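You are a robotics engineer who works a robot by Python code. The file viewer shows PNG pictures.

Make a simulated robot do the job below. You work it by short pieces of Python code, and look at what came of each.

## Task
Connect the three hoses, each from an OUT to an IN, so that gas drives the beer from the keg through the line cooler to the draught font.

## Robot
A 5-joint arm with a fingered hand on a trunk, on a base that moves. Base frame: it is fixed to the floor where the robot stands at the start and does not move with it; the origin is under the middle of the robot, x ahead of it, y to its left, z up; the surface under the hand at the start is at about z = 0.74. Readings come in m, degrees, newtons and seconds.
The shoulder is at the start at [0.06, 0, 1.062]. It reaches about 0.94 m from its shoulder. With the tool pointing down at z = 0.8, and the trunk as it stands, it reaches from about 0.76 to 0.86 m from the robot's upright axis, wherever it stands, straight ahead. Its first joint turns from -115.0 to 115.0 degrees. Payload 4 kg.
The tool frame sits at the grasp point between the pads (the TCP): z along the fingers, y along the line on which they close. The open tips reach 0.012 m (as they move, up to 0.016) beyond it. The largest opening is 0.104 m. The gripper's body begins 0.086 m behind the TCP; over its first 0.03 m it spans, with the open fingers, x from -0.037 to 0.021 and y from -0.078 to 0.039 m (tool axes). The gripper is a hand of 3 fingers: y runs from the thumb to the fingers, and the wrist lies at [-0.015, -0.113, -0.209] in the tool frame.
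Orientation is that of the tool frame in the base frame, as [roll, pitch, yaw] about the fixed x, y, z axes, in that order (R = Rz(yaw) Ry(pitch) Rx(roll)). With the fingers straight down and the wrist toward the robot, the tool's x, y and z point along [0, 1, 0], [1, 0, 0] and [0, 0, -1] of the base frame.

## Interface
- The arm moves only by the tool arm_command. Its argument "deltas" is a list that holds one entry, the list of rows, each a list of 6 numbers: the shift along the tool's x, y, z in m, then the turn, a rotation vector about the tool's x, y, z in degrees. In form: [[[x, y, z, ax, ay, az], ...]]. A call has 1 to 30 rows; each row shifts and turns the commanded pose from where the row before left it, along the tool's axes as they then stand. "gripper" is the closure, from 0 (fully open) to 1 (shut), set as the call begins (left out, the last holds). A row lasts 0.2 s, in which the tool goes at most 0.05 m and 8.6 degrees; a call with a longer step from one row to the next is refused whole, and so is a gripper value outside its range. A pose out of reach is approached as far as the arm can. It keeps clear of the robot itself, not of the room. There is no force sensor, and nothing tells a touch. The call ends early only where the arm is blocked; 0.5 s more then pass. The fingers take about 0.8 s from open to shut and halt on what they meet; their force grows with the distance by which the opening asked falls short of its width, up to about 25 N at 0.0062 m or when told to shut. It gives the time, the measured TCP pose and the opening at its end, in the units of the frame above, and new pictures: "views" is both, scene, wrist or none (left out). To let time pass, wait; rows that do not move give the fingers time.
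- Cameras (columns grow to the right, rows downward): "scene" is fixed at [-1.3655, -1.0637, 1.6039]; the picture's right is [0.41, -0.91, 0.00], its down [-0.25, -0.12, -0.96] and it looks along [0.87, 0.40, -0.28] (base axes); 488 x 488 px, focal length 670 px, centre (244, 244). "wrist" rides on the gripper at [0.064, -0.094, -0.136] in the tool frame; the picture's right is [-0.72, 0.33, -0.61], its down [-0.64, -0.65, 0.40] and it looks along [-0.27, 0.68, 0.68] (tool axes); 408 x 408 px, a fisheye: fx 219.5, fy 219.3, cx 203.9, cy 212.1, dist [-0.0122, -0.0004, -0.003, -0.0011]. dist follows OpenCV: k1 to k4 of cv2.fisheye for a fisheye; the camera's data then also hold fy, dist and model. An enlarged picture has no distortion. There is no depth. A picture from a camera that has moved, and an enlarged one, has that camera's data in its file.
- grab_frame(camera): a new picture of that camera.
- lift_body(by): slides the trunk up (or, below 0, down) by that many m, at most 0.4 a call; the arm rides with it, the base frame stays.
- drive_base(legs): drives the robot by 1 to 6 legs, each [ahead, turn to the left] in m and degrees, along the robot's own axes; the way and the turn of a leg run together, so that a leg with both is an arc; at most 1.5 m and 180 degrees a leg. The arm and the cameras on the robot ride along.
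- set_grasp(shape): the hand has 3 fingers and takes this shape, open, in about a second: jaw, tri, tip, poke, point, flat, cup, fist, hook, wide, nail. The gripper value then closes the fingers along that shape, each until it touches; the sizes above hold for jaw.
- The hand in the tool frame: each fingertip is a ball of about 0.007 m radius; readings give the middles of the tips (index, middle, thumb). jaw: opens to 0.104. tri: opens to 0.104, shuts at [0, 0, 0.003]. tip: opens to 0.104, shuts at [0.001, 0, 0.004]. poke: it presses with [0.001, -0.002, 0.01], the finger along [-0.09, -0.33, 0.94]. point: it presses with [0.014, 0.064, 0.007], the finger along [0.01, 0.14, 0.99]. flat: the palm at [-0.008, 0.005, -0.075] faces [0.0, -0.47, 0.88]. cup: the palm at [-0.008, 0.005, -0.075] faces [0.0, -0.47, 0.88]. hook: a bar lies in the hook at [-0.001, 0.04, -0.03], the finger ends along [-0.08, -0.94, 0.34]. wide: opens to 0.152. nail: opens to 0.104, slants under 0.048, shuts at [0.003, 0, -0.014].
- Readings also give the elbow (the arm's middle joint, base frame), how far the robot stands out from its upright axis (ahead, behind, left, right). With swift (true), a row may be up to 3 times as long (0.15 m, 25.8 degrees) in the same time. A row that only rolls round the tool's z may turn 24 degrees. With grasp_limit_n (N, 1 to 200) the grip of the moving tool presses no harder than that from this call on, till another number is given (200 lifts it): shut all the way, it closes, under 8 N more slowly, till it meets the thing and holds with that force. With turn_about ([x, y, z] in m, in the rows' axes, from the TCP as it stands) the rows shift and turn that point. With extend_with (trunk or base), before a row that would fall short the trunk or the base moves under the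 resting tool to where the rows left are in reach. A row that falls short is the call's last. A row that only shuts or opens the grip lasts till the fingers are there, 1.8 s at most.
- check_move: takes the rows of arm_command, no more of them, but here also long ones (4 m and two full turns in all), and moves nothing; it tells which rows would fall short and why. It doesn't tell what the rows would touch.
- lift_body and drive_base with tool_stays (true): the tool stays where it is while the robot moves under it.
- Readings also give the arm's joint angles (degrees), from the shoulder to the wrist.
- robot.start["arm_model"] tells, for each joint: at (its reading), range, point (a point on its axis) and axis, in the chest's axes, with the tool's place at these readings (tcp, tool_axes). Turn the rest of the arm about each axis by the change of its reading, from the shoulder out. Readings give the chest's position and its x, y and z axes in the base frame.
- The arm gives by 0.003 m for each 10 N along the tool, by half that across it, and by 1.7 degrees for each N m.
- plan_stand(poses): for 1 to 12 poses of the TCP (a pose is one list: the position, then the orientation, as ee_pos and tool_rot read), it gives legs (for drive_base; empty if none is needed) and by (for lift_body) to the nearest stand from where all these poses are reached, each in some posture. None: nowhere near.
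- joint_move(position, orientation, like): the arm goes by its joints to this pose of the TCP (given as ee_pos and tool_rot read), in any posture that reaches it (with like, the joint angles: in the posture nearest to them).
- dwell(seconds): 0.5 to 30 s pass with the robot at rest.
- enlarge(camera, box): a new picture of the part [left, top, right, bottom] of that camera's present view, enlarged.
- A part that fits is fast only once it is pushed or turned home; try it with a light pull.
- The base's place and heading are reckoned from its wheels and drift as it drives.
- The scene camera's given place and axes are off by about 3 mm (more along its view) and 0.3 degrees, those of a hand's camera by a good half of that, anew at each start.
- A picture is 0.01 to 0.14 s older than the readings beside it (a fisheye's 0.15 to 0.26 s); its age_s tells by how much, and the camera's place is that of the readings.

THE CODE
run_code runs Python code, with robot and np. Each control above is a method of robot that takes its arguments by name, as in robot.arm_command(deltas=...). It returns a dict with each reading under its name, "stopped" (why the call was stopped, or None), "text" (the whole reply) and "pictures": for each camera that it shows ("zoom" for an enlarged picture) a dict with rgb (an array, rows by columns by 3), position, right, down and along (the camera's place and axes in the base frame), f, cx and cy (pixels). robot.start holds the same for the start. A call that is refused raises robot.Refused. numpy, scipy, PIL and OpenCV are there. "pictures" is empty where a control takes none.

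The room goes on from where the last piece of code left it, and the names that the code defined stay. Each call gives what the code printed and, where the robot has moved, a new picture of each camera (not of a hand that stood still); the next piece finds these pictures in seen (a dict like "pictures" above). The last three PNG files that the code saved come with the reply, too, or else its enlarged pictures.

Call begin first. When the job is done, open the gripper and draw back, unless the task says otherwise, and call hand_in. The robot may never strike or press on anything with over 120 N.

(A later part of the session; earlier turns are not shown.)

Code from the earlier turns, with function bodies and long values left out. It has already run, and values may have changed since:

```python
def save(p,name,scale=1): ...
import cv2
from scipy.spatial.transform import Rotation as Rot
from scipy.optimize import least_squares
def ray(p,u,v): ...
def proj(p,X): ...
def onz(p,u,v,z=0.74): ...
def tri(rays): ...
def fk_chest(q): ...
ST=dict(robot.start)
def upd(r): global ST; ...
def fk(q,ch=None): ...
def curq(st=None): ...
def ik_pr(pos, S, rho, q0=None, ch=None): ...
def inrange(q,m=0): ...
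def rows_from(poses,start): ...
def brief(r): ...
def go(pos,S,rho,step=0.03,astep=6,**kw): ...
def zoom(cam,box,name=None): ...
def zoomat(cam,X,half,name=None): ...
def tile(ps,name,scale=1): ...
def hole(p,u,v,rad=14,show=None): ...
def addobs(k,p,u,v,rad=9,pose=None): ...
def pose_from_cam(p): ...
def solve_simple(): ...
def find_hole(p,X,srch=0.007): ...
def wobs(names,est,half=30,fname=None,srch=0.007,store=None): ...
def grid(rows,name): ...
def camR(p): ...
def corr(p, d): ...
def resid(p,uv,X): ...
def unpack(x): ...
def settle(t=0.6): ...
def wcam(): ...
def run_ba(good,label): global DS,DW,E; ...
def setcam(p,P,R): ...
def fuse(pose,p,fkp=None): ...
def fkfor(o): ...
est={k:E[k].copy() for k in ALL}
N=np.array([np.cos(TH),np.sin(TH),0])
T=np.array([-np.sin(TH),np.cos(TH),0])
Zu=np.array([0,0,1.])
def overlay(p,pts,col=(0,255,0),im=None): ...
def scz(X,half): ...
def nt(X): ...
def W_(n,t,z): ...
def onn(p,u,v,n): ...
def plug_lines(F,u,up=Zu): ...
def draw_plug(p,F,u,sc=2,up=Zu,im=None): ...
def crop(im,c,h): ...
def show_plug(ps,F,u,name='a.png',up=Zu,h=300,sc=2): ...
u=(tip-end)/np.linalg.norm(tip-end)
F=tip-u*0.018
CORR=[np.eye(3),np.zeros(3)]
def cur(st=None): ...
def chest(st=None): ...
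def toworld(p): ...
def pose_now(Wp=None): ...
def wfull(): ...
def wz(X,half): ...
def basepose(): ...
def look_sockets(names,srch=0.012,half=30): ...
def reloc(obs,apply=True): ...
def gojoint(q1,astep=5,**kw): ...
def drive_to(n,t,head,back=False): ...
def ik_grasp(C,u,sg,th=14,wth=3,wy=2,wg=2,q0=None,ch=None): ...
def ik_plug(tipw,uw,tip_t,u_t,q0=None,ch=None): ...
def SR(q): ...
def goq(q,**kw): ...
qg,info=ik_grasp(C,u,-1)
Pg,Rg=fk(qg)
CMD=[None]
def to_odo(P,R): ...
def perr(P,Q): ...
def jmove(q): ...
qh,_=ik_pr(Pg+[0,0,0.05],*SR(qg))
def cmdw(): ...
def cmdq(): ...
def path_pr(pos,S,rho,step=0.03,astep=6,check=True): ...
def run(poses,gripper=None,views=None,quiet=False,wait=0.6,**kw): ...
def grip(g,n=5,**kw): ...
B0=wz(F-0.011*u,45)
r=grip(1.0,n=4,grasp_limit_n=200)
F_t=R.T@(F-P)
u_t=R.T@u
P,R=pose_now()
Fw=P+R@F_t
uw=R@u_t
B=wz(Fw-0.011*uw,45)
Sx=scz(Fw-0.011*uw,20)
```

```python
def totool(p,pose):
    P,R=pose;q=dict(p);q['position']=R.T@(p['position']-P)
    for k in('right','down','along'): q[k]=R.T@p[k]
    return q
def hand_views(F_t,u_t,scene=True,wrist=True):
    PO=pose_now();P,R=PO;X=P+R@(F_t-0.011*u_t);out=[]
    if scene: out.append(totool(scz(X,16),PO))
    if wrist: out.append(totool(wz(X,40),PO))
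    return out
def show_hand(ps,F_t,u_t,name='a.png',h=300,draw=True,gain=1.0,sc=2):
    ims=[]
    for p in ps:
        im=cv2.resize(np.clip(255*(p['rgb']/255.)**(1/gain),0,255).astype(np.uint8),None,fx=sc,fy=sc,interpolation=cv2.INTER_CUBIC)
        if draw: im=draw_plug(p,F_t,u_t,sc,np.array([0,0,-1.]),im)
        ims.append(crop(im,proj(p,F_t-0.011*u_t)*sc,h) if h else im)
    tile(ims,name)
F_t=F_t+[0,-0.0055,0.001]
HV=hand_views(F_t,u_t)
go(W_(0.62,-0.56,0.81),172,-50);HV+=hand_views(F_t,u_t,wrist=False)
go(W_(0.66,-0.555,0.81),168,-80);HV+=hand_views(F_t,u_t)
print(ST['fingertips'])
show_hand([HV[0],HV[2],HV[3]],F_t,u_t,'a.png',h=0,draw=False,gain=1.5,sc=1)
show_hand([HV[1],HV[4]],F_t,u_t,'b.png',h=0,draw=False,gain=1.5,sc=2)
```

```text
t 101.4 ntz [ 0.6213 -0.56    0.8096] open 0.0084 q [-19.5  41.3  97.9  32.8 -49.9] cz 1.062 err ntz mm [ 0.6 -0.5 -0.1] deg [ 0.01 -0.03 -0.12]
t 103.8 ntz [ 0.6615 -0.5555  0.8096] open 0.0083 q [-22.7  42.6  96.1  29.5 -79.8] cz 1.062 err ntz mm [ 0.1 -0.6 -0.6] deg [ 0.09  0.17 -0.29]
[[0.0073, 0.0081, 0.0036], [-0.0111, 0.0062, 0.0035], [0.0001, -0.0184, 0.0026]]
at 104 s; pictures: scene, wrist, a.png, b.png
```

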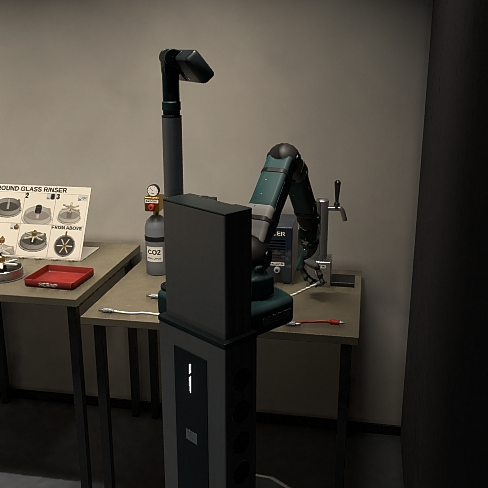

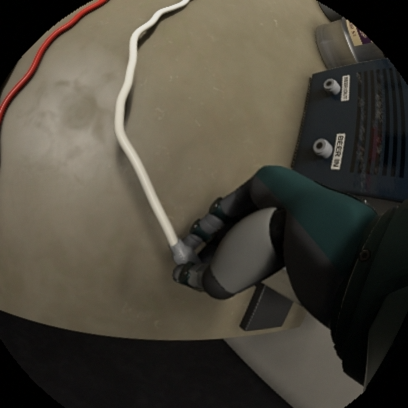

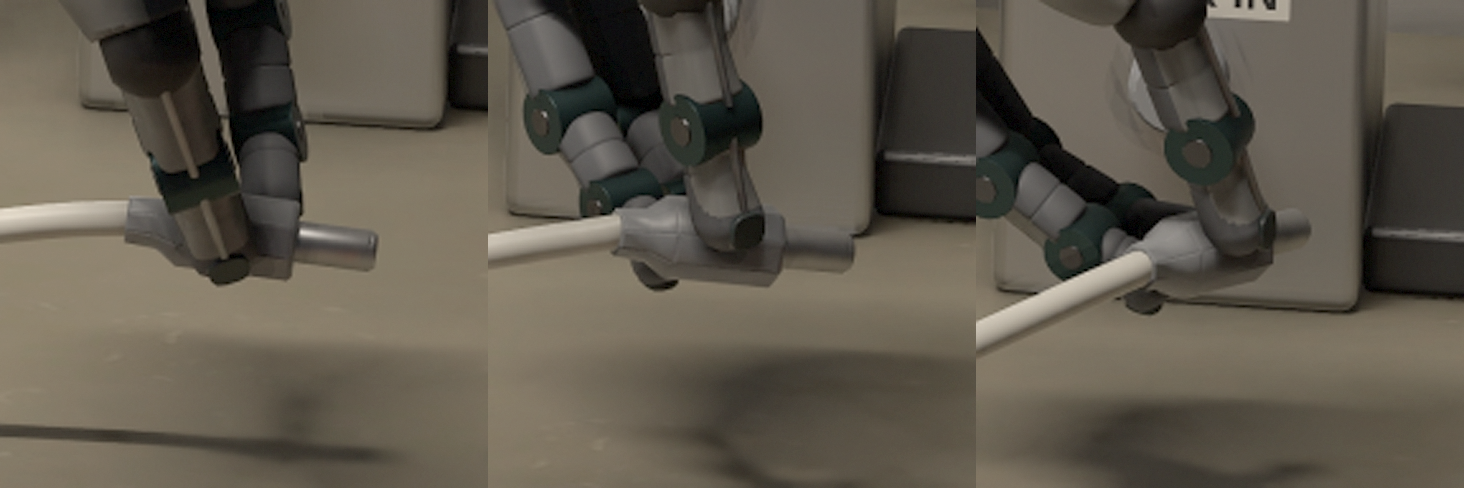

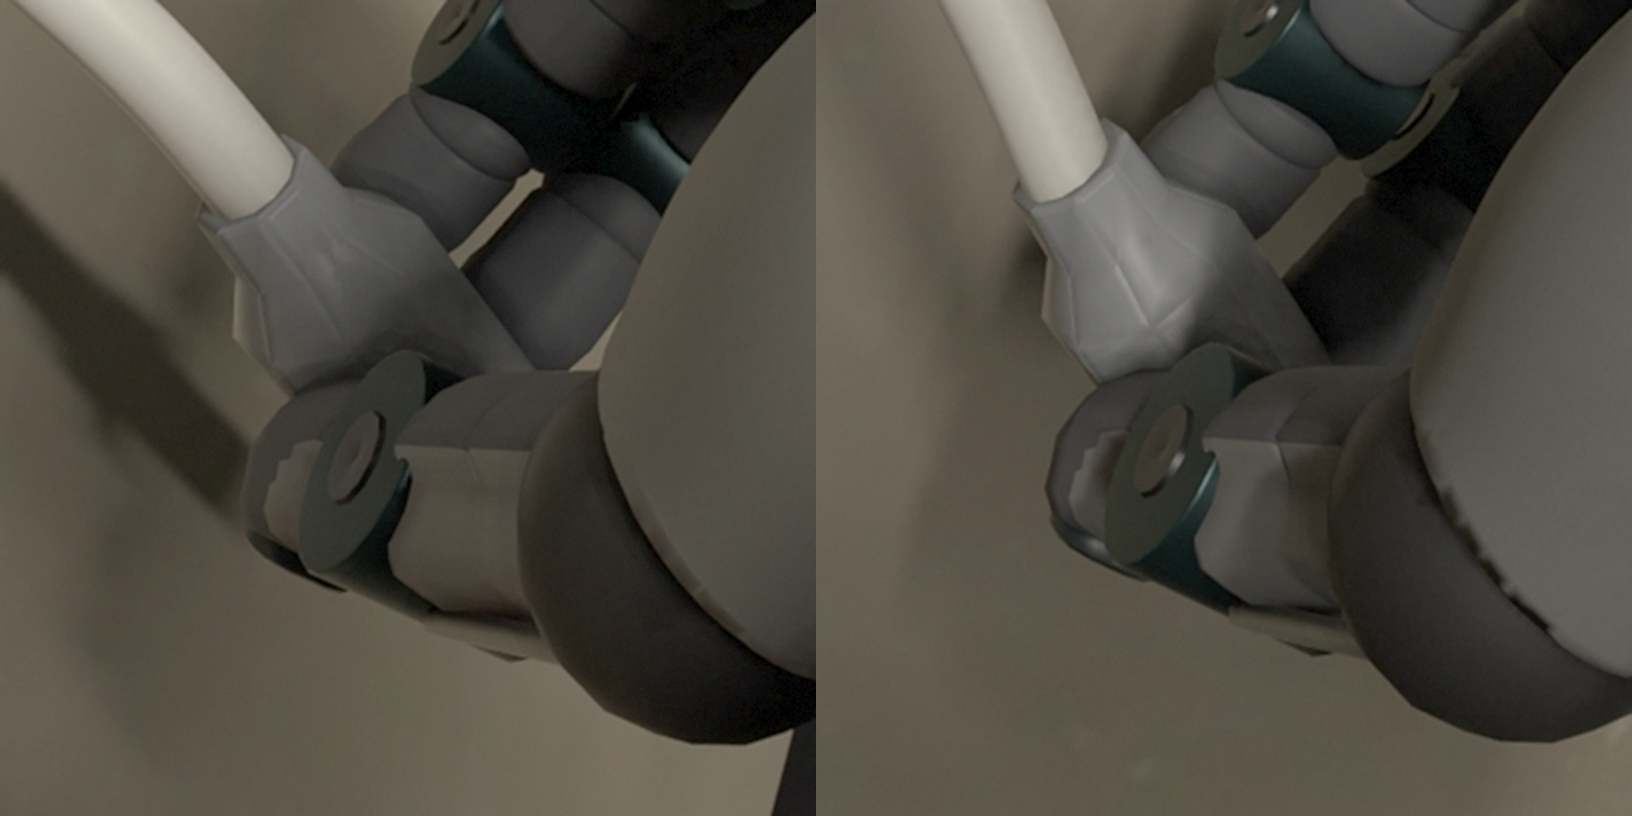

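```python
def fit_plug(obs,F0,u0,prior=None,verbose=True):
    # obs: (p,(u,v),s or None,sigma_m)
    e1=np.cross(u0,[0.1,0.2,1]);e1/=np.linalg.norm(e1);e2=np.cross(u0,e1)
    def up(x):
        u=u0+x[3]*e1+x[4]*e2;return F0+x[:3],u/np.linalg.norm(u)
    def rs(x):
        F,u=up(x);r=[]
        for p,uv,s,sg in obs:
            if s is None:
                o,d=ray(p,*uv);n=np.cross(d,u);n/=np.linalg.norm(n);r.append(n*((F-o)@n))
            else: r.append(resid(p,uv,F+s*u))
        return np.array(r)
    sg=np.array([o[3] for o in obs])[:,None]
    def f(x):
        r=list((rs(x)/sg).ravel())+list(x[:3]/0.02)+list(x[3:]/0.5)
        if prior: r+=list(prior(*up(x)))
        return r
    s=least_squares(f,np.zeros(5),x_scale=0.001);F,u=up(s.x)
    if verbose: print('F',F,'u',u,'res mm',np.round(np.linalg.norm(rs(s.x),axis=1)*1000,1),'sd',np.round(np.sqrt(np.diag(np.linalg.inv(s.jac.T@s.jac)))*[1e3,1e3,1e3,57,57],1))
    return F,u
NL,EL=0.0175,-0.038
ob=[(HV[0],(375,250),NL,.0005),(HV[0],(128,219),EL,.0005),(HV[2],(361,252),NL,.0005),(HV[2],(135,231),EL,.0005),(HV[3],(320,228),NL,.0005),(HV[3],(167,268),EL,.0005),(HV[1],(125,92),EL,.0004),(HV[4],(125,85),EL,.0004)]
F_t,u_t=fit_plug(ob,F_t,u_t)
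show_hand([HV[0],HV[2],HV[3]],F_t,u_t,'a.png',gain=1.5)
show_hand([HV[1],HV[4]],F_t,u_t,'b.png',gain=1.5,h=380)
```

```text
F [-0.0158 -0.0053  0.0115] u [-0.9467 -0.0042  0.322 ] res mm [0.7 0.8 0.  0.4 0.7 0.5 0.6 0.8] sd [0.2 0.4 0.2 0.6 0.4]
at 104 s; pictures: a.png, b.png
```

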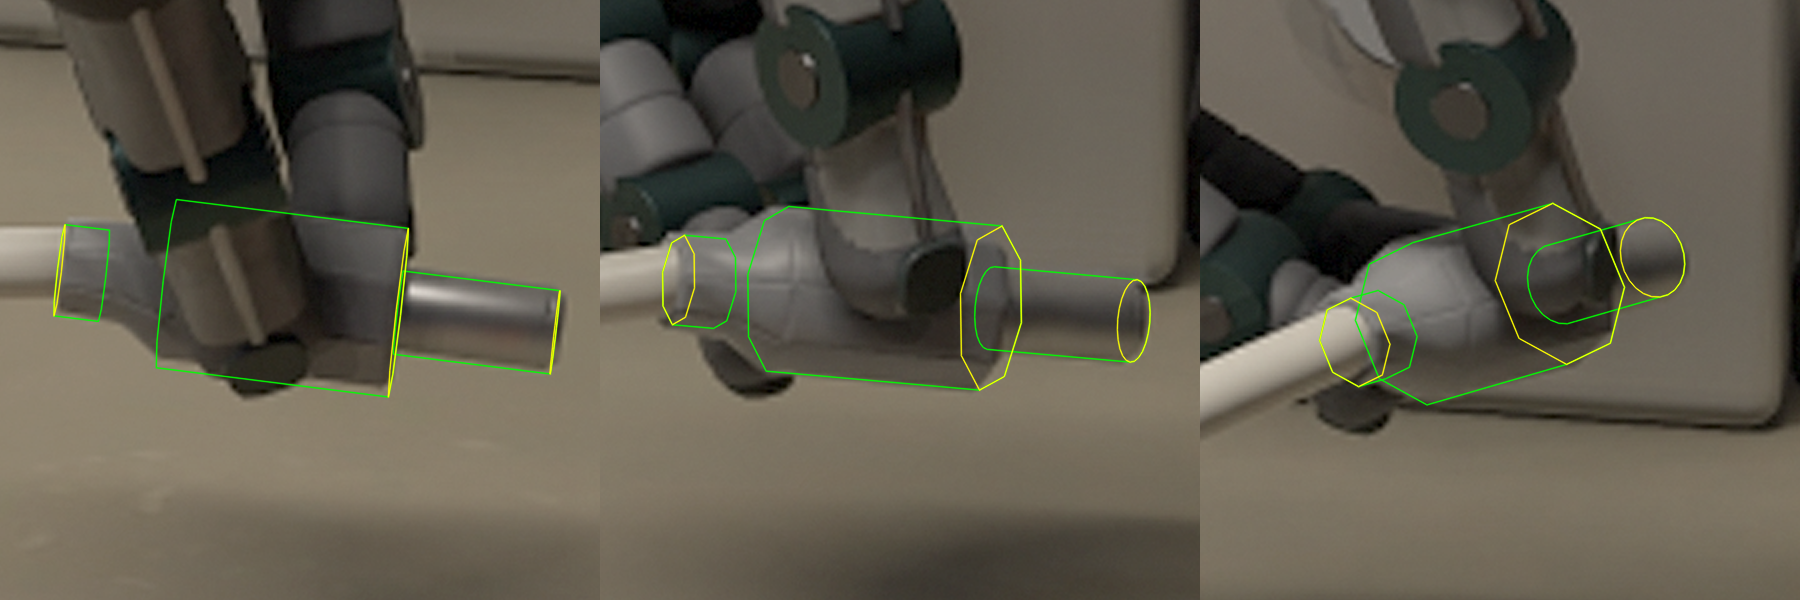

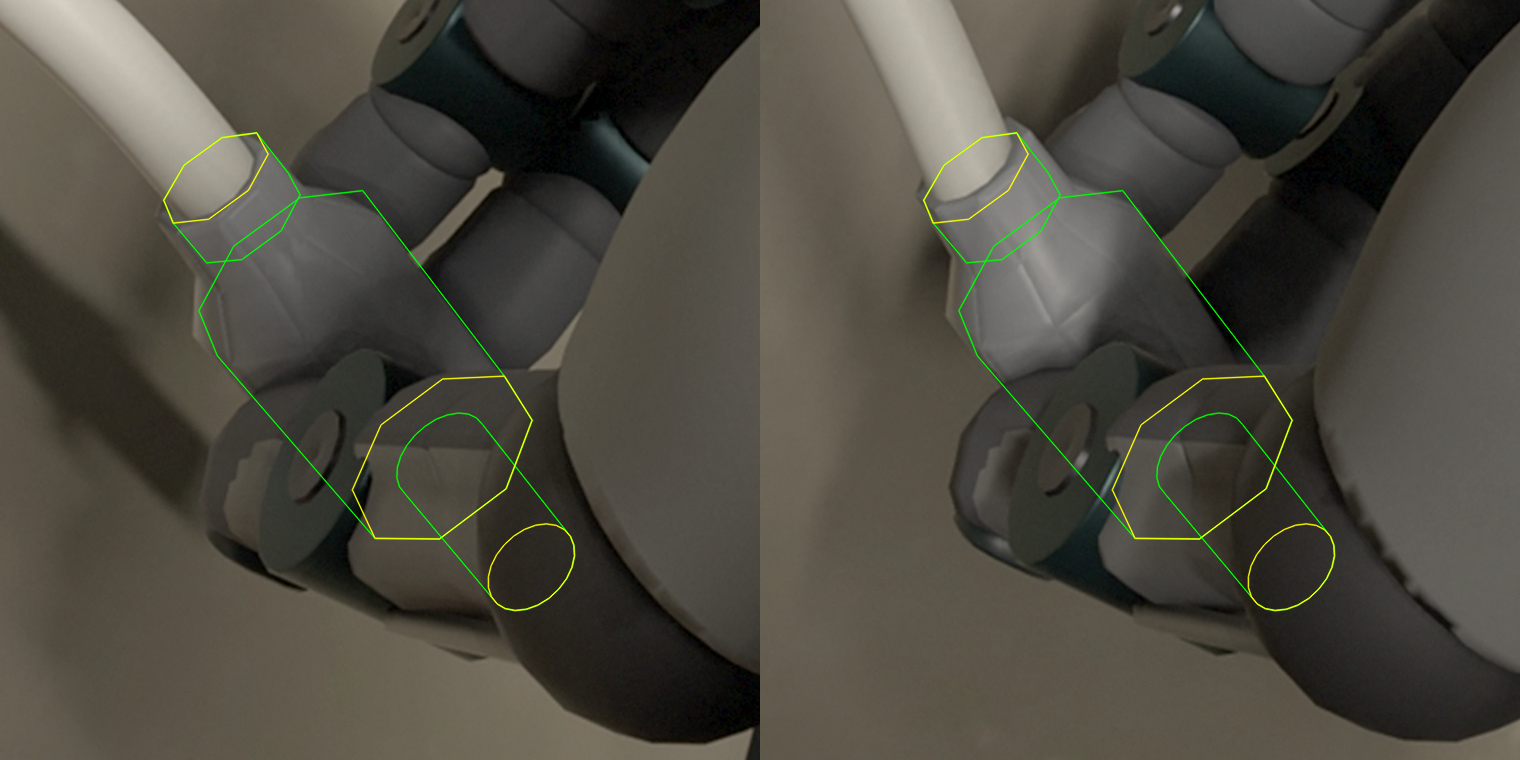

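```python
def tip_t(): return F_t+NL*u_t
def plug_q(k,d,dt=0,dz=0,uw=None):
    q,e=ik_plug(est[k]+N*d+T*dt+Zu*dz,N if uw is None else uw,tip_t(),u_t);assert e<0.05 and inrange(q,0.5),(q,e);return q
def plug_to(k,d,dt=0,dz=0,step=0.004,uw=None,**kw):
    P,R=cmdw();t0=P+R@tip_t();u0=R@u_t;t1=est[k]+N*d+T*dt+Zu*dz;u1=N if uw is None else uw
    n=int(np.ceil(max(np.linalg.norm(t1-t0)/step,np.degrees(np.arccos(min(1,u0@u1)))/3,1)));q=cmdq();poses=[]
    for i in range(1,n+1):
        s=i/n;uu=u0+(u1-u0)*s;q,e=ik_plug(t0+(t1-t0)*s,uu/np.linalg.norm(uu),tip_t(),u_t,q);assert e<0.05 and inrange(q,0.5),(q,e);poses.append(fk(q))
    r=run(poses,**kw);where(k);return r
def where(k):
    P,R=pose_now();uw=R@u_t
    print('  tip-socket ntz mm',np.round(nt(P+R@tip_t()-est[k])*1000,1),'dir yaw,pitch',np.round(np.degrees([np.arcsin(uw@T),np.arcsin(uw[2])]),1))
def look_insert(k,name='a.png',gain=1.5,draw=True,wh=45):
    PO=pose_now();P,R=PO;Fw=P+R@F_t;uw=R@u_t
    a=scz(Fw,14);b=wz(Fw-0.005*uw,wh);ims=[]
    for p in (a,b):
        im=cv2.resize(np.clip(255*(p['rgb']/255.)**(1/gain),0,255).astype(np.uint8),None,fx=2,fy=2,interpolation=cv2.INTER_CUBIC)
        if draw:
            im=draw_plug(p,Fw,uw,2,-R[:,2],im)
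            for rr in (0.0048,0.0105):
                ring=np.array([(proj(p,est[k]+rr*(np.cos(t)*T+np.sin(t)*Zu))*2-0.5)*8 for t in np.linspace(0,2*np.pi,30)]).astype(np.int32)
                cv2.polylines(im,[ring],True,(255,0,255),1,cv2.LINE_AA,3)
        ims.append(crop(im,np.array(im.shape[:2])/2,400))
    tile(ims,name);return a,b
q=plug_q('font',-0.04);print(q);goq(q,astep=4)
plug_to('font',-0.025);V1=look_insert('font','a.png')
plug_to('font',-0.005);V2=look_insert('font','b.png')
```

```text
[ -26.1045   46.7019   91.4995   26.8394 -111.2668]
t 106.7 ntz [ 0.7158 -0.5379  0.8018] open 0.007 q [ -26.2   46.5   91.6   26.8 -111.1] cz 1.062 err ntz mm [-0.   0.5  1.6] deg [ 0.04 -0.17 -0.08]
t 108.7 ntz [ 0.731  -0.5397  0.8003] open 0.007 q [ -26.3   48.7   87.6   28.6 -111. ] cz 1.062 err ntz mm [-0.1 -0.7 -0.8] deg [ 0.01 -0.17 -0.06]
  tip-socket ntz mm [-25.1  -0.7  -0.6] dir yaw,pitch [-0.1  0.2]
t 110.9 ntz [ 0.7529 -0.5384  0.7998] open 0.007 q [ -26.6   51.5   81.9   31.5 -110.7] cz 1.062 err ntz mm [ 1.3 -0.2 -0.6] deg [-0.01 -0.17 -0.03]
  tip-socket ntz mm [-3.7 -0.3 -0.5] dir yaw,pitch [-0.   0.2]
at 111 s; pictures: scene, wrist, a.png, b.png
```

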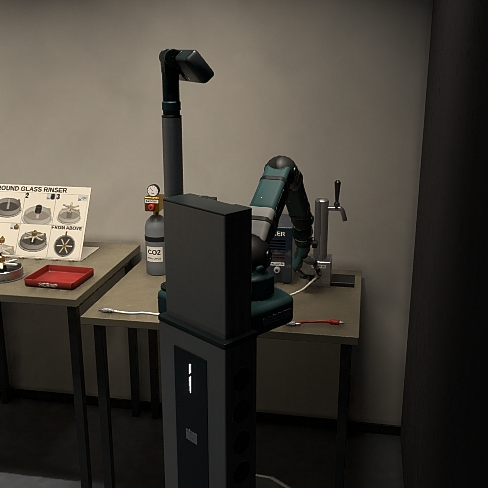

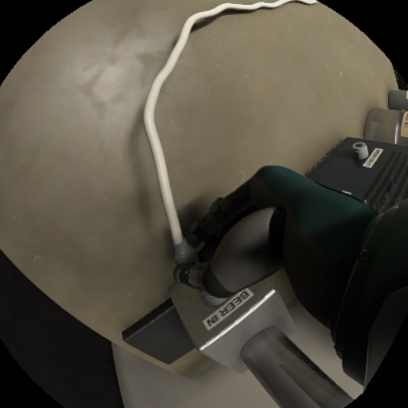

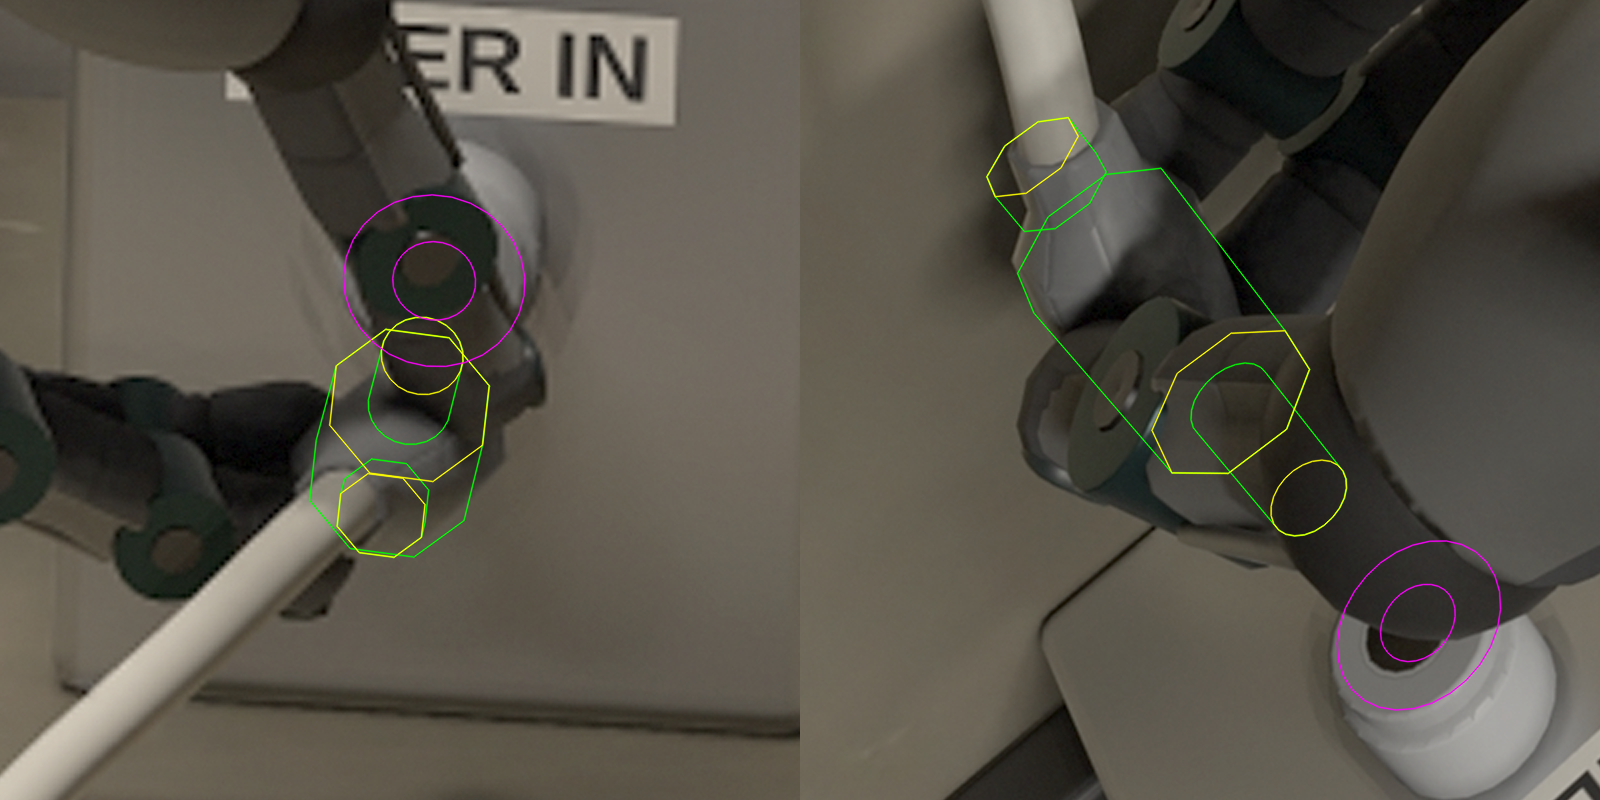

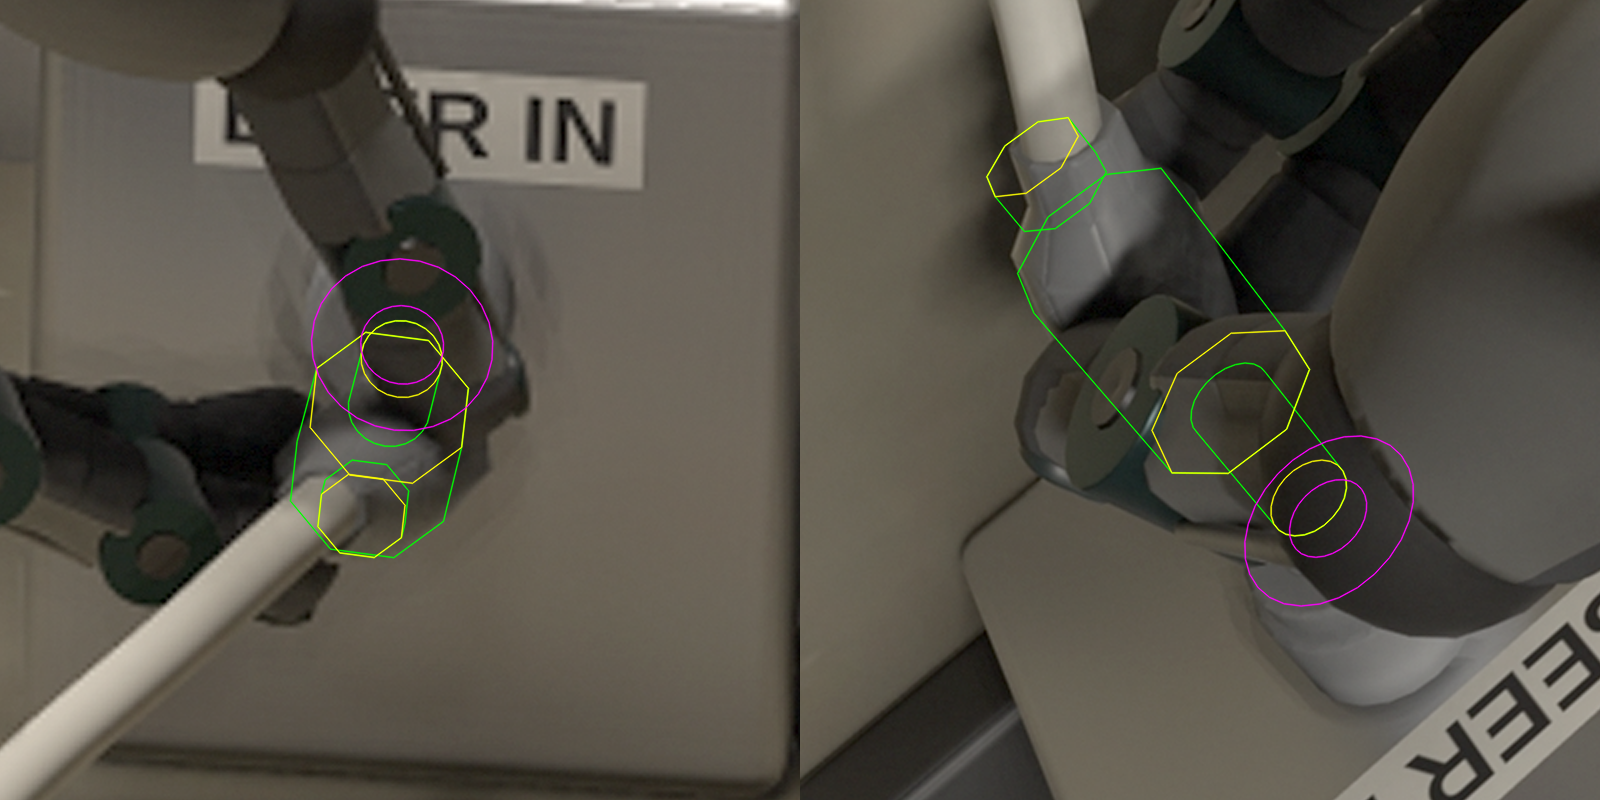

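```python
plug_to('font',-0.03)
PO=pose_now();P,R=PO
a=totool(scz(P+R@(F_t-0.015*u_t),10),PO);b=totool(wz(P+R@(F_t-0.022*u_t),25),PO)
HV2=[a,b]
def raw(ps,name,gain=1.6,sc=2,gridstep=0):
    ims=[]
    for p in ps:
        x=p['rgb'].astype(float);x=x/np.percentile(x,99.5)
        im=cv2.resize(np.clip(255*np.clip(x,0,1)**(1/gain),0,255).astype(np.uint8),None,fx=sc,fy=sc,interpolation=cv2.INTER_CUBIC);ims.append(im)
    tile(ims,name)
raw(HV2,'a.png');print(ST['fingertips'])
c=scz(P+[0,0,0.06],45);raw([c],'b.png')
```

```text
t 113.2 ntz [ 0.7271 -0.5392  0.8003] open 0.0084 q [ -26.3   48.    88.9   28.  -111. ] cz 1.062 err ntz mm [ 0.4 -0.2 -0.2] deg [ 0.   -0.22 -0.02]
  tip-socket ntz mm [-29.6  -0.2  -0.1] dir yaw,pitch [-0.   0.2]
[[0.006, 0.0089, 0.0036], [-0.0099, 0.0059, 0.0031], [0.001, -0.0182, 0.0024]]
at 113 s; pictures: scene, wrist, a.png, b.png
```

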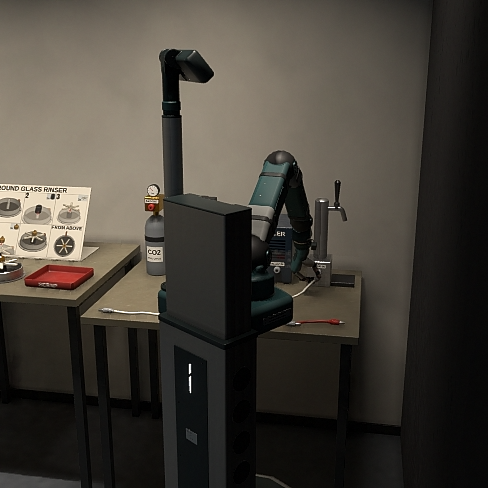

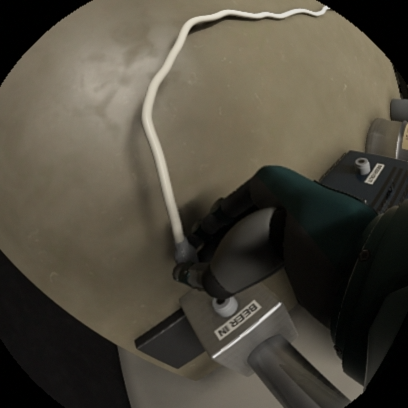

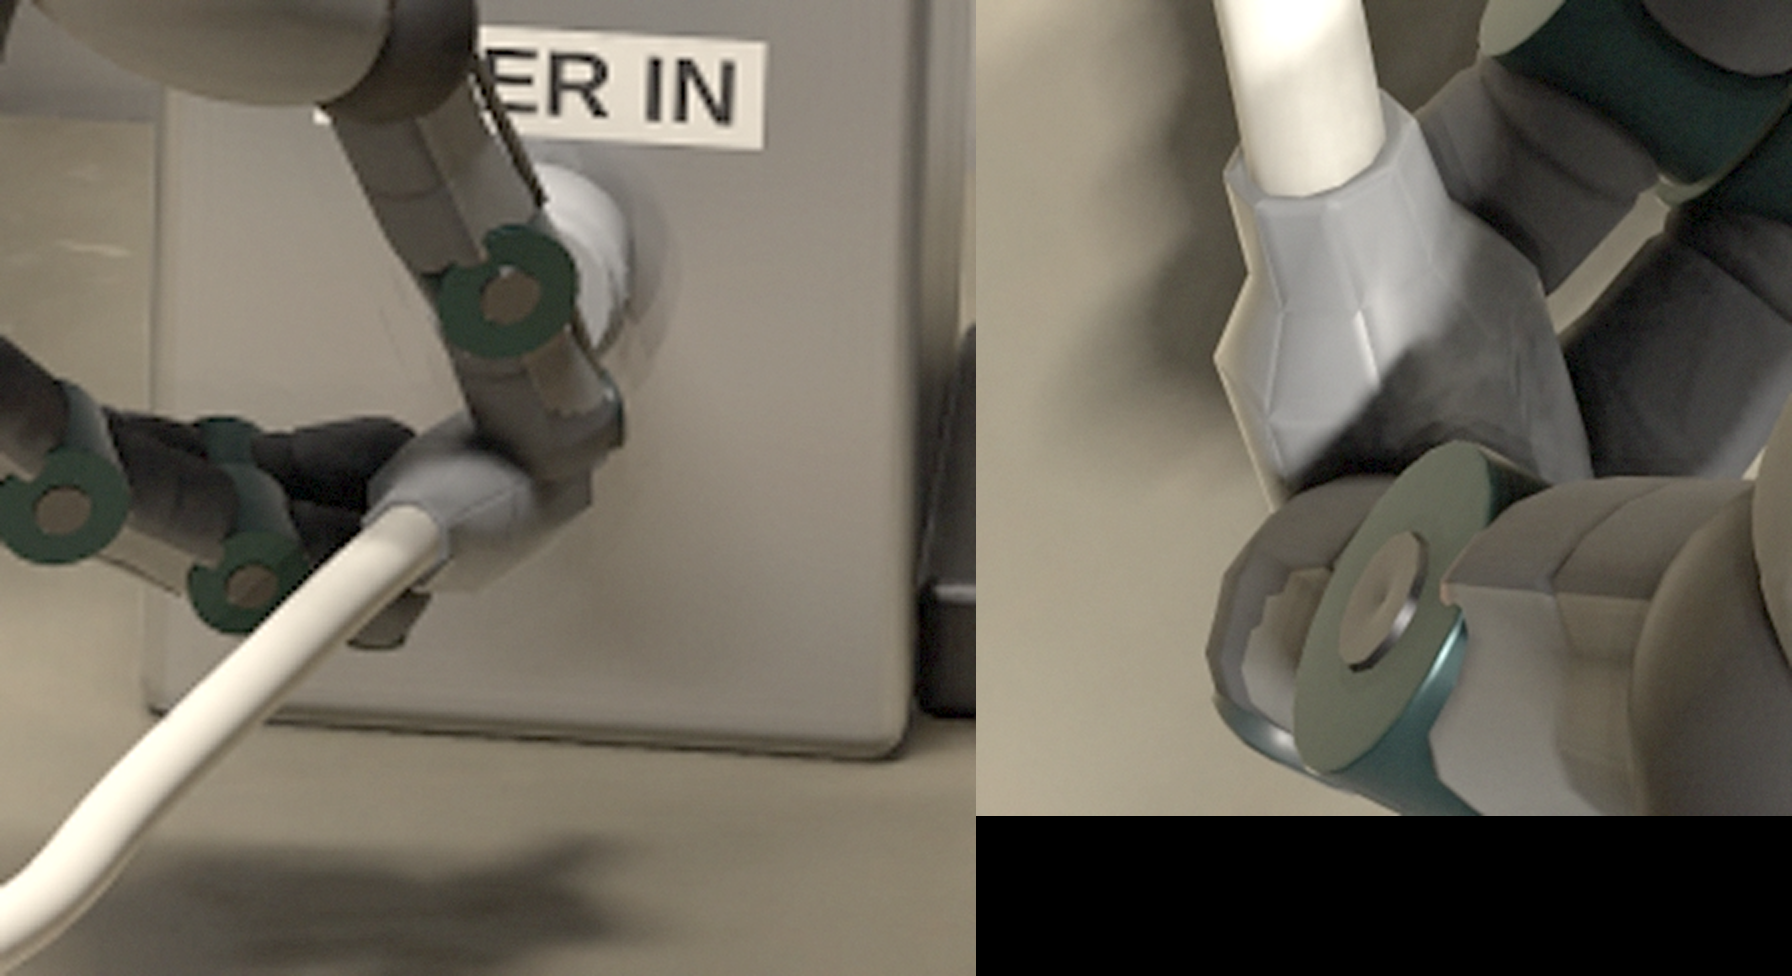

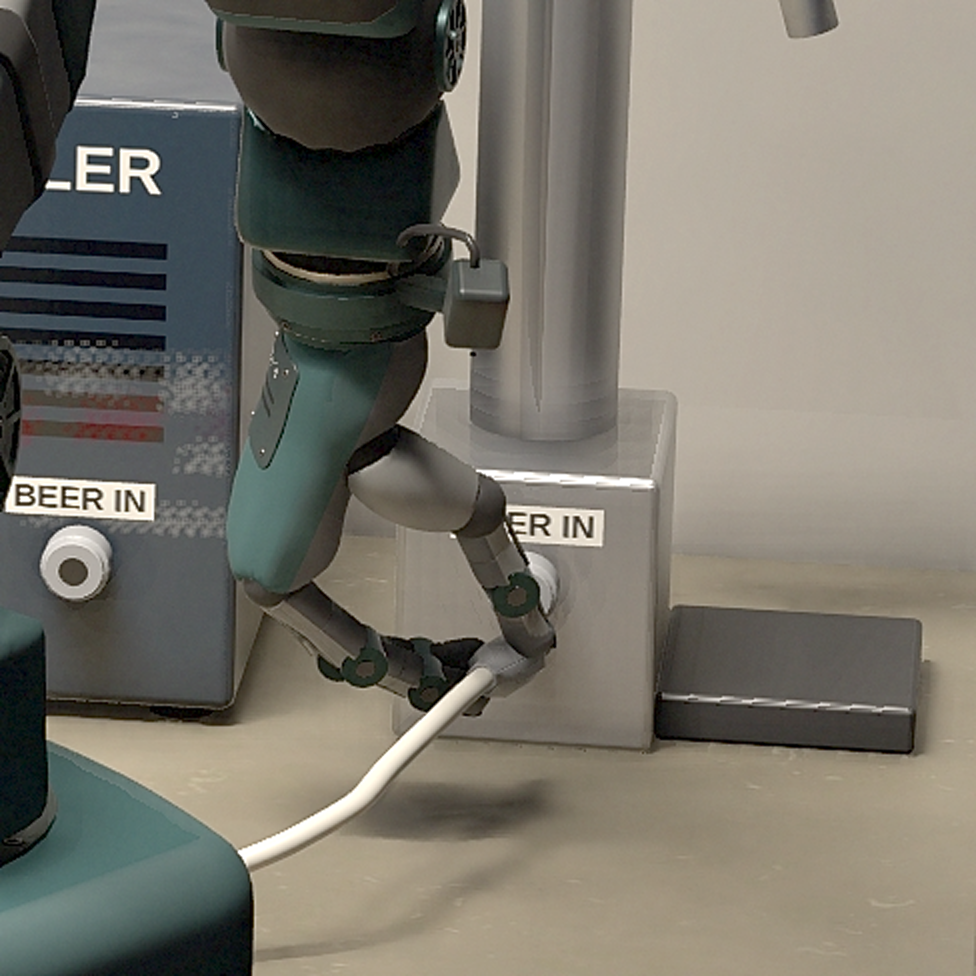

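```python
SHP=dict(s=np.array([-0.038,-0.0325,-0.026,0.0]),r=np.array([0.0056,0.0058,0.0096,0.0096]))
def vert(F,u,roll,ring,i,shp=None,ref=np.array([0,0,-1.])):
    shp=shp or SHP
    e1=np.cross(ref,u);e1/=np.linalg.norm(e1);e2=np.cross(u,e1);a=roll+i*np.pi/4
    return F+u*shp['s'][ring]+shp['r'][ring]*(np.cos(a)*e1+np.sin(a)*e2)
def fit_verts(vobs,obs,F0,u0,free=True):
    e1=np.cross(u0,[0.1,0.2,1]);e1/=np.linalg.norm(e1);e2=np.cross(u0,e1)
    def up(x):
        u=u0+x[3]*e1+x[4]*e2
        return F0+x[:3],u/np.linalg.norm(u),x[5],dict(s=SHP['s']+[0,x[6],x[7],0],r=SHP['r']+[x[8],x[9],x[10],x[10]])
    best=None
    for sgn in (1,-1):
      for r0 in np.arange(0,6.28,0.8):
        def f(x):
            F,u,ro,sh=up(x);r=[]
            for p,uv,ring,i in vobs: r+=list(resid(p,uv,vert(F,u,ro,ring,sgn*i,sh))/0.0002)
            for p,uv,s,sg in obs: r+=list(resid(p,uv,F+s*u)/sg)
            k=1 if free else 0.05
            return r+list(x[:3]/0.01)+list(x[3:5]/0.5)+list(x[6:8]/(0.001*k))+list(x[8:]/(0.0004*k))
        x0=np.zeros(11);x0[5]=r0
        s=least_squares(f,x0,x_scale=[.001]*3+[.05]*3+[.001]*5,max_nfev=40)
        if best is None or s.cost<best[0].cost: best=(s,sgn)
    s,sgn=best;F,u,ro,sh=up(s.x)
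    print('cost',round(s.cost,1),'F',F,'u',u,'roll',np.degrees(ro)%45,sh,'sd',np.round(np.sqrt(np.diag(np.linalg.inv(s.jac.T@s.jac)))[:5]*[1e3,1e3,1e3,57,57],1))
    return F,u,ro,sh
def draw_mesh(p,F,u,ro,sh=None,sc=2,gain=1.6):
    x=p['rgb'].astype(float);x=x/np.percentile(x,99.5)
    im=cv2.resize(np.clip(255*np.clip(x,0,1)**(1/gain),0,255).astype(np.uint8),None,fx=sc,fy=sc,interpolation=cv2.INTER_CUBIC)
    pr=lambda X:tuple(((proj(p,X)*sc-0.5)*8).astype(int).tolist())
    for ring in range(4):
        for i in range(8):
            X=vert(F,u,ro,ring,i,sh);nrm=X-F-u*((X-F)@u);vis=nrm@(p['position']-X)>-0.3*np.linalg.norm(nrm)*np.linalg.norm(p['position']-X)
            if vis:
                cv2.circle(im,pr(X),16,(0,255,0),-1,cv2.LINE_AA,3)
                if ring==2: cv2.line(im,pr(X),pr(vert(F,u,ro,3,i,sh)),(0,255,0),1,cv2.LINE_AA,3)
    rs,ns=plug_lines(F,u,np.array([0,0,-1.]))
    cv2.polylines(im,[cv2.convexHull(np.array([pr(X) for X in ns[0]+ns[1]],dtype=np.int32))],True,(255,255,0),1,cv2.LINE_AA,3)
    return im
w=lambda x,y:((x-976)/2,y/2)
vob=[(b,w(*xy),0,i) for i,xy in enumerate([(1225,175),(1255,205),(1325,203),(1392,160),(1413,115)])]
vob+=[(b,w(*xy),1,i) for i,xy in [(0,(1247,272)),(1,(1285,310)),(2,(1358,308)),(4,(1450,205))]]
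vob+=[(b,w(*xy),2,i) for i,xy in [(0,(1214,357)),(1,(1268,418)),(4,(1537,268))]]
F2,u2,ro,sh=fit_verts(vob,[(a,(405/2,545/2),EL,0.0008),(a,(452/2,522/2),-0.026,0.0008)],F_t,u_t)
print(F_t,u_t,np.degrees(np.arccos(u2@u_t)))
tile([draw_mesh(a,F2,u2,ro,sh),draw_mesh(b,F2,u2,ro,sh)],'a.png')
```

```text
cost 8.0 F [-0.0122 -0.0072  0.0162] u [-0.8315 -0.1557  0.5333] roll 6.937805629296832 {'s': array([-0.038 , -0.0312, -0.0259,  0.    ]), 'r': array([0.0054, 0.006 , 0.0095, 0.0095])} sd [0.5 0.8 0.8 1.1 1.3]
[-0.0158 -0.0053  0.0115] [-0.9467 -0.0042  0.322 ] 16.35041160204491
at 113 s; pictures: a.png
```

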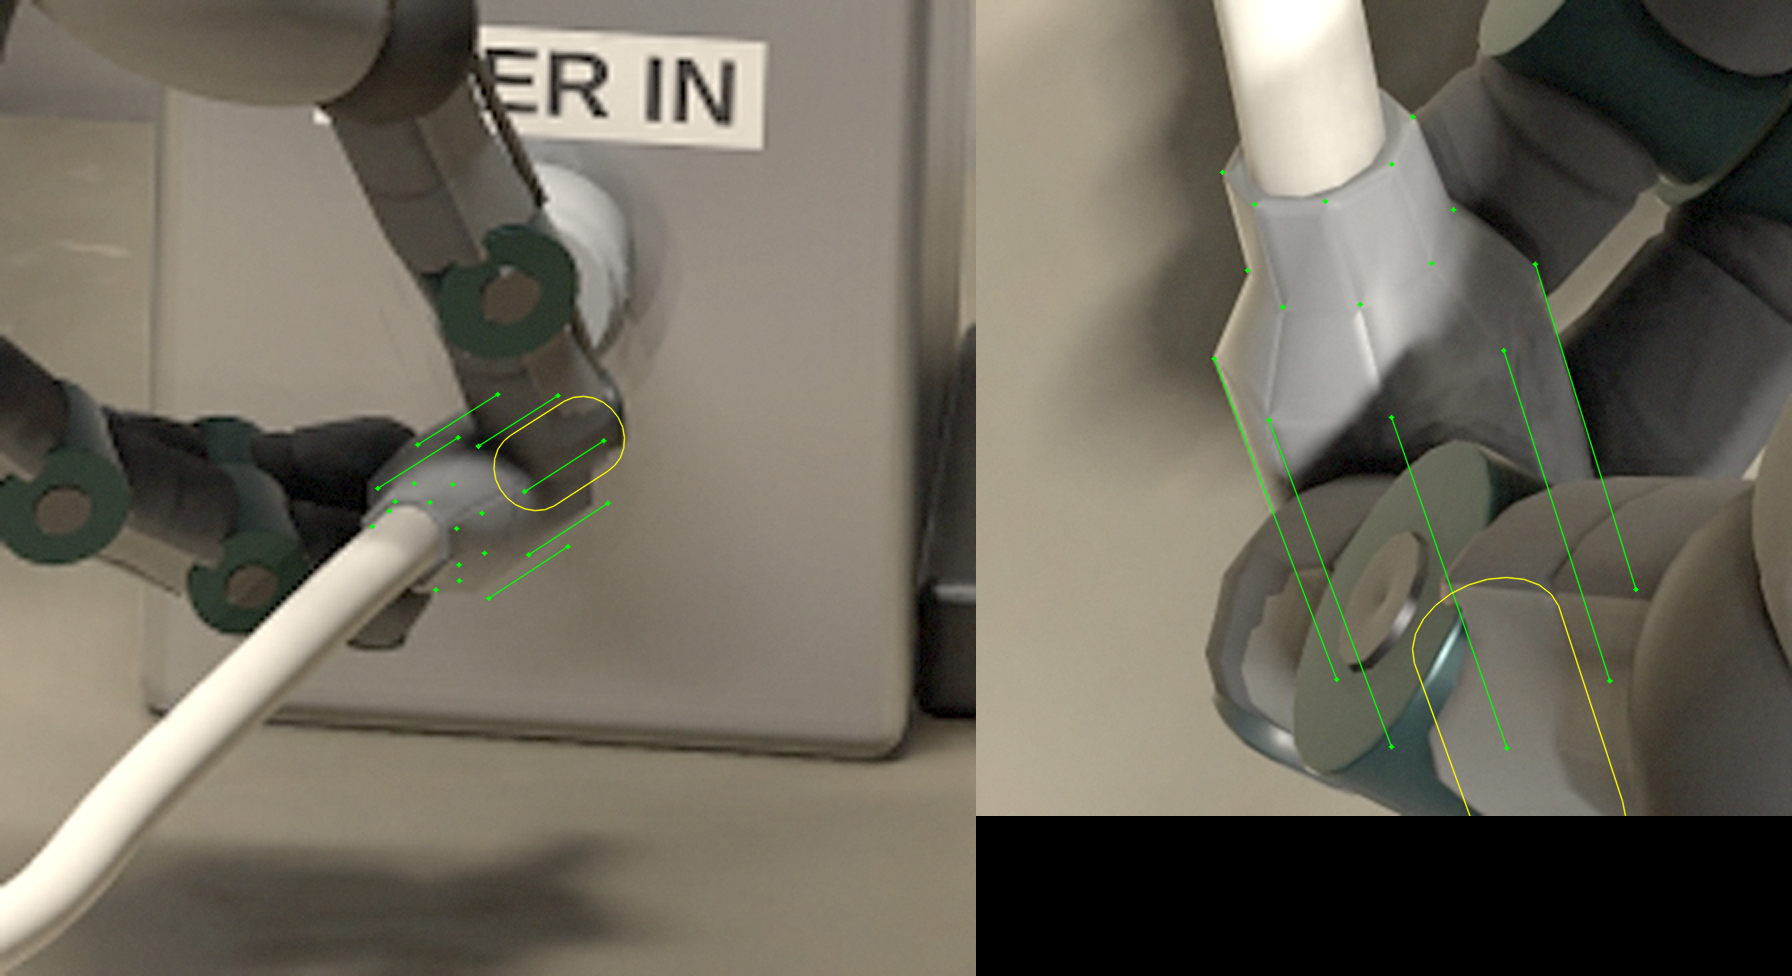

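```python
SHP=dict(s=np.array([-0.038,-0.0313,-0.026,0.0]),r=np.array([0.0054,0.006,0.0095,0.0095]))
F_t,u_t=F2,u2
go(W_(0.66,-0.555,0.81),168,-80,astep=4)
go(W_(0.585,-0.56,0.79),*SR(qg),astep=4)
HV=hand_views(F_t,u_t);raw(HV,'a.png')
print(ST['fingertips'])
```

```text
t 116.4 ntz [ 0.6605 -0.5567  0.8101] open 0.0059 q [-22.7  42.6  96.1  29.4 -80.1] cz 1.062 err ntz mm [ 0.1 -1.1 -0.1] deg [-0.01  0.07  0.06]
t 122.0 ntz [ 0.5861 -0.5598  0.7905] open 0.0062 q [-16.3  33.6 129.3 -22.3 -24. ] cz 1.062 err ntz mm [ 1.1 -1.  -0. ] deg [-0.12  0.03 -0.03]
[[0.0095, 0.0079, 0.0041], [-0.011, 0.0043, 0.0042], [-0.0014, -0.0187, 0.0037]]
at 122 s; pictures: scene, wrist, a.png
```

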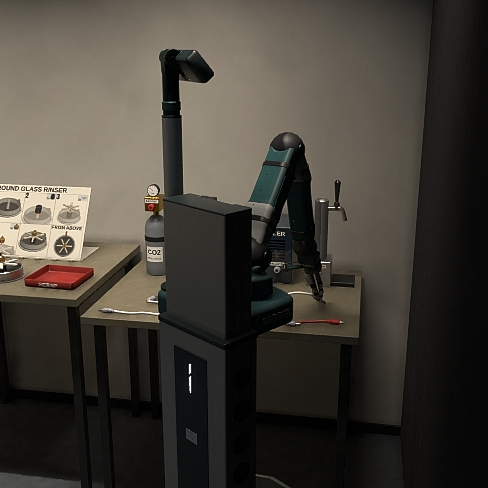

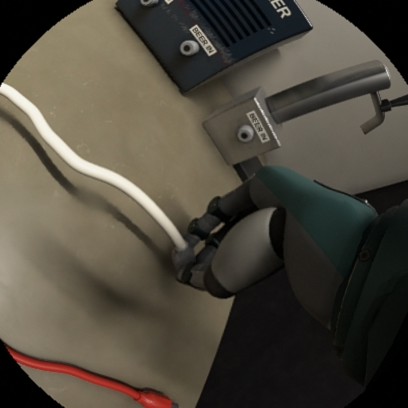

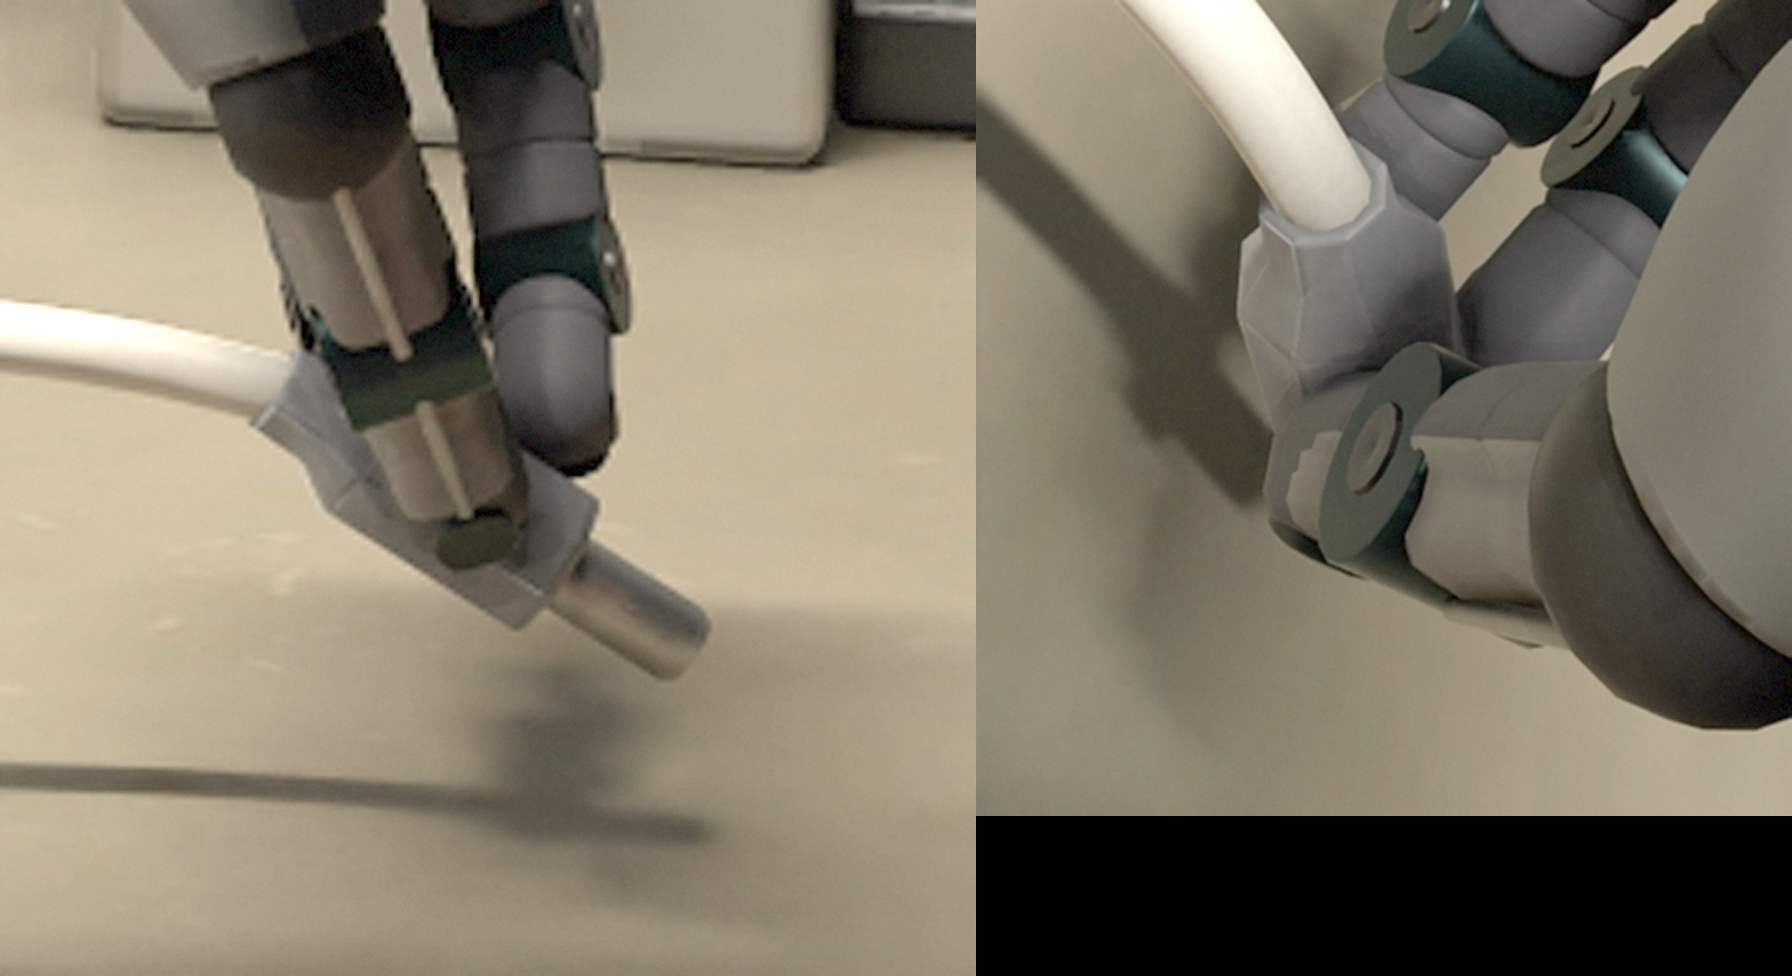

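```python
go(W_(0.585,-0.56,0.766),*SR(qg),step=0.005)
go(W_(0.585,-0.56,0.757),*SR(qg),step=0.003,gripper=1.0,grasp_limit_n=3)
grip(0.6,n=5)
go(W_(0.585,-0.55,0.80),*SR(qg),step=0.01)
X=W_(0.585,-0.565,0.75)
a=scz(X,14);b=wz(X,40);raw([a,b],'a.png')
```

```text
t 126.6 ntz [ 0.5889 -0.5597  0.7674] open 0.0 q [-16.6  37.7 128.1 -25.6 -23.7] cz 1.0621 err ntz mm [3.5 0.4 1.6] deg [-0.05 -0.34  0.11]
t 128.4 ntz [ 0.5879 -0.5616  0.7656] open 0.0 q [-16.4  38.1 128.1 -26.2 -23.8] cz 1.0624 err ntz mm [ 2.9 -0.9  8.7] deg [-0.22 -0.61 -0.01]
open 0.0423 [[0.0058, 0.0279, 0.0043], [-0.0104, 0.028, 0.004], [-0.0001, -0.029, 0.0031]] 
t 132.9 ntz [ 0.5848 -0.5504  0.8   ] open 0.0423 q [-17.6  31.5 130.6 -21.6 -23.8] cz 1.0612 err ntz mm [-0.6 -0.3 -0.3] deg [-0.01 -0.08 -0.16]
at 133 s; pictures: scene, wrist, a.png
```

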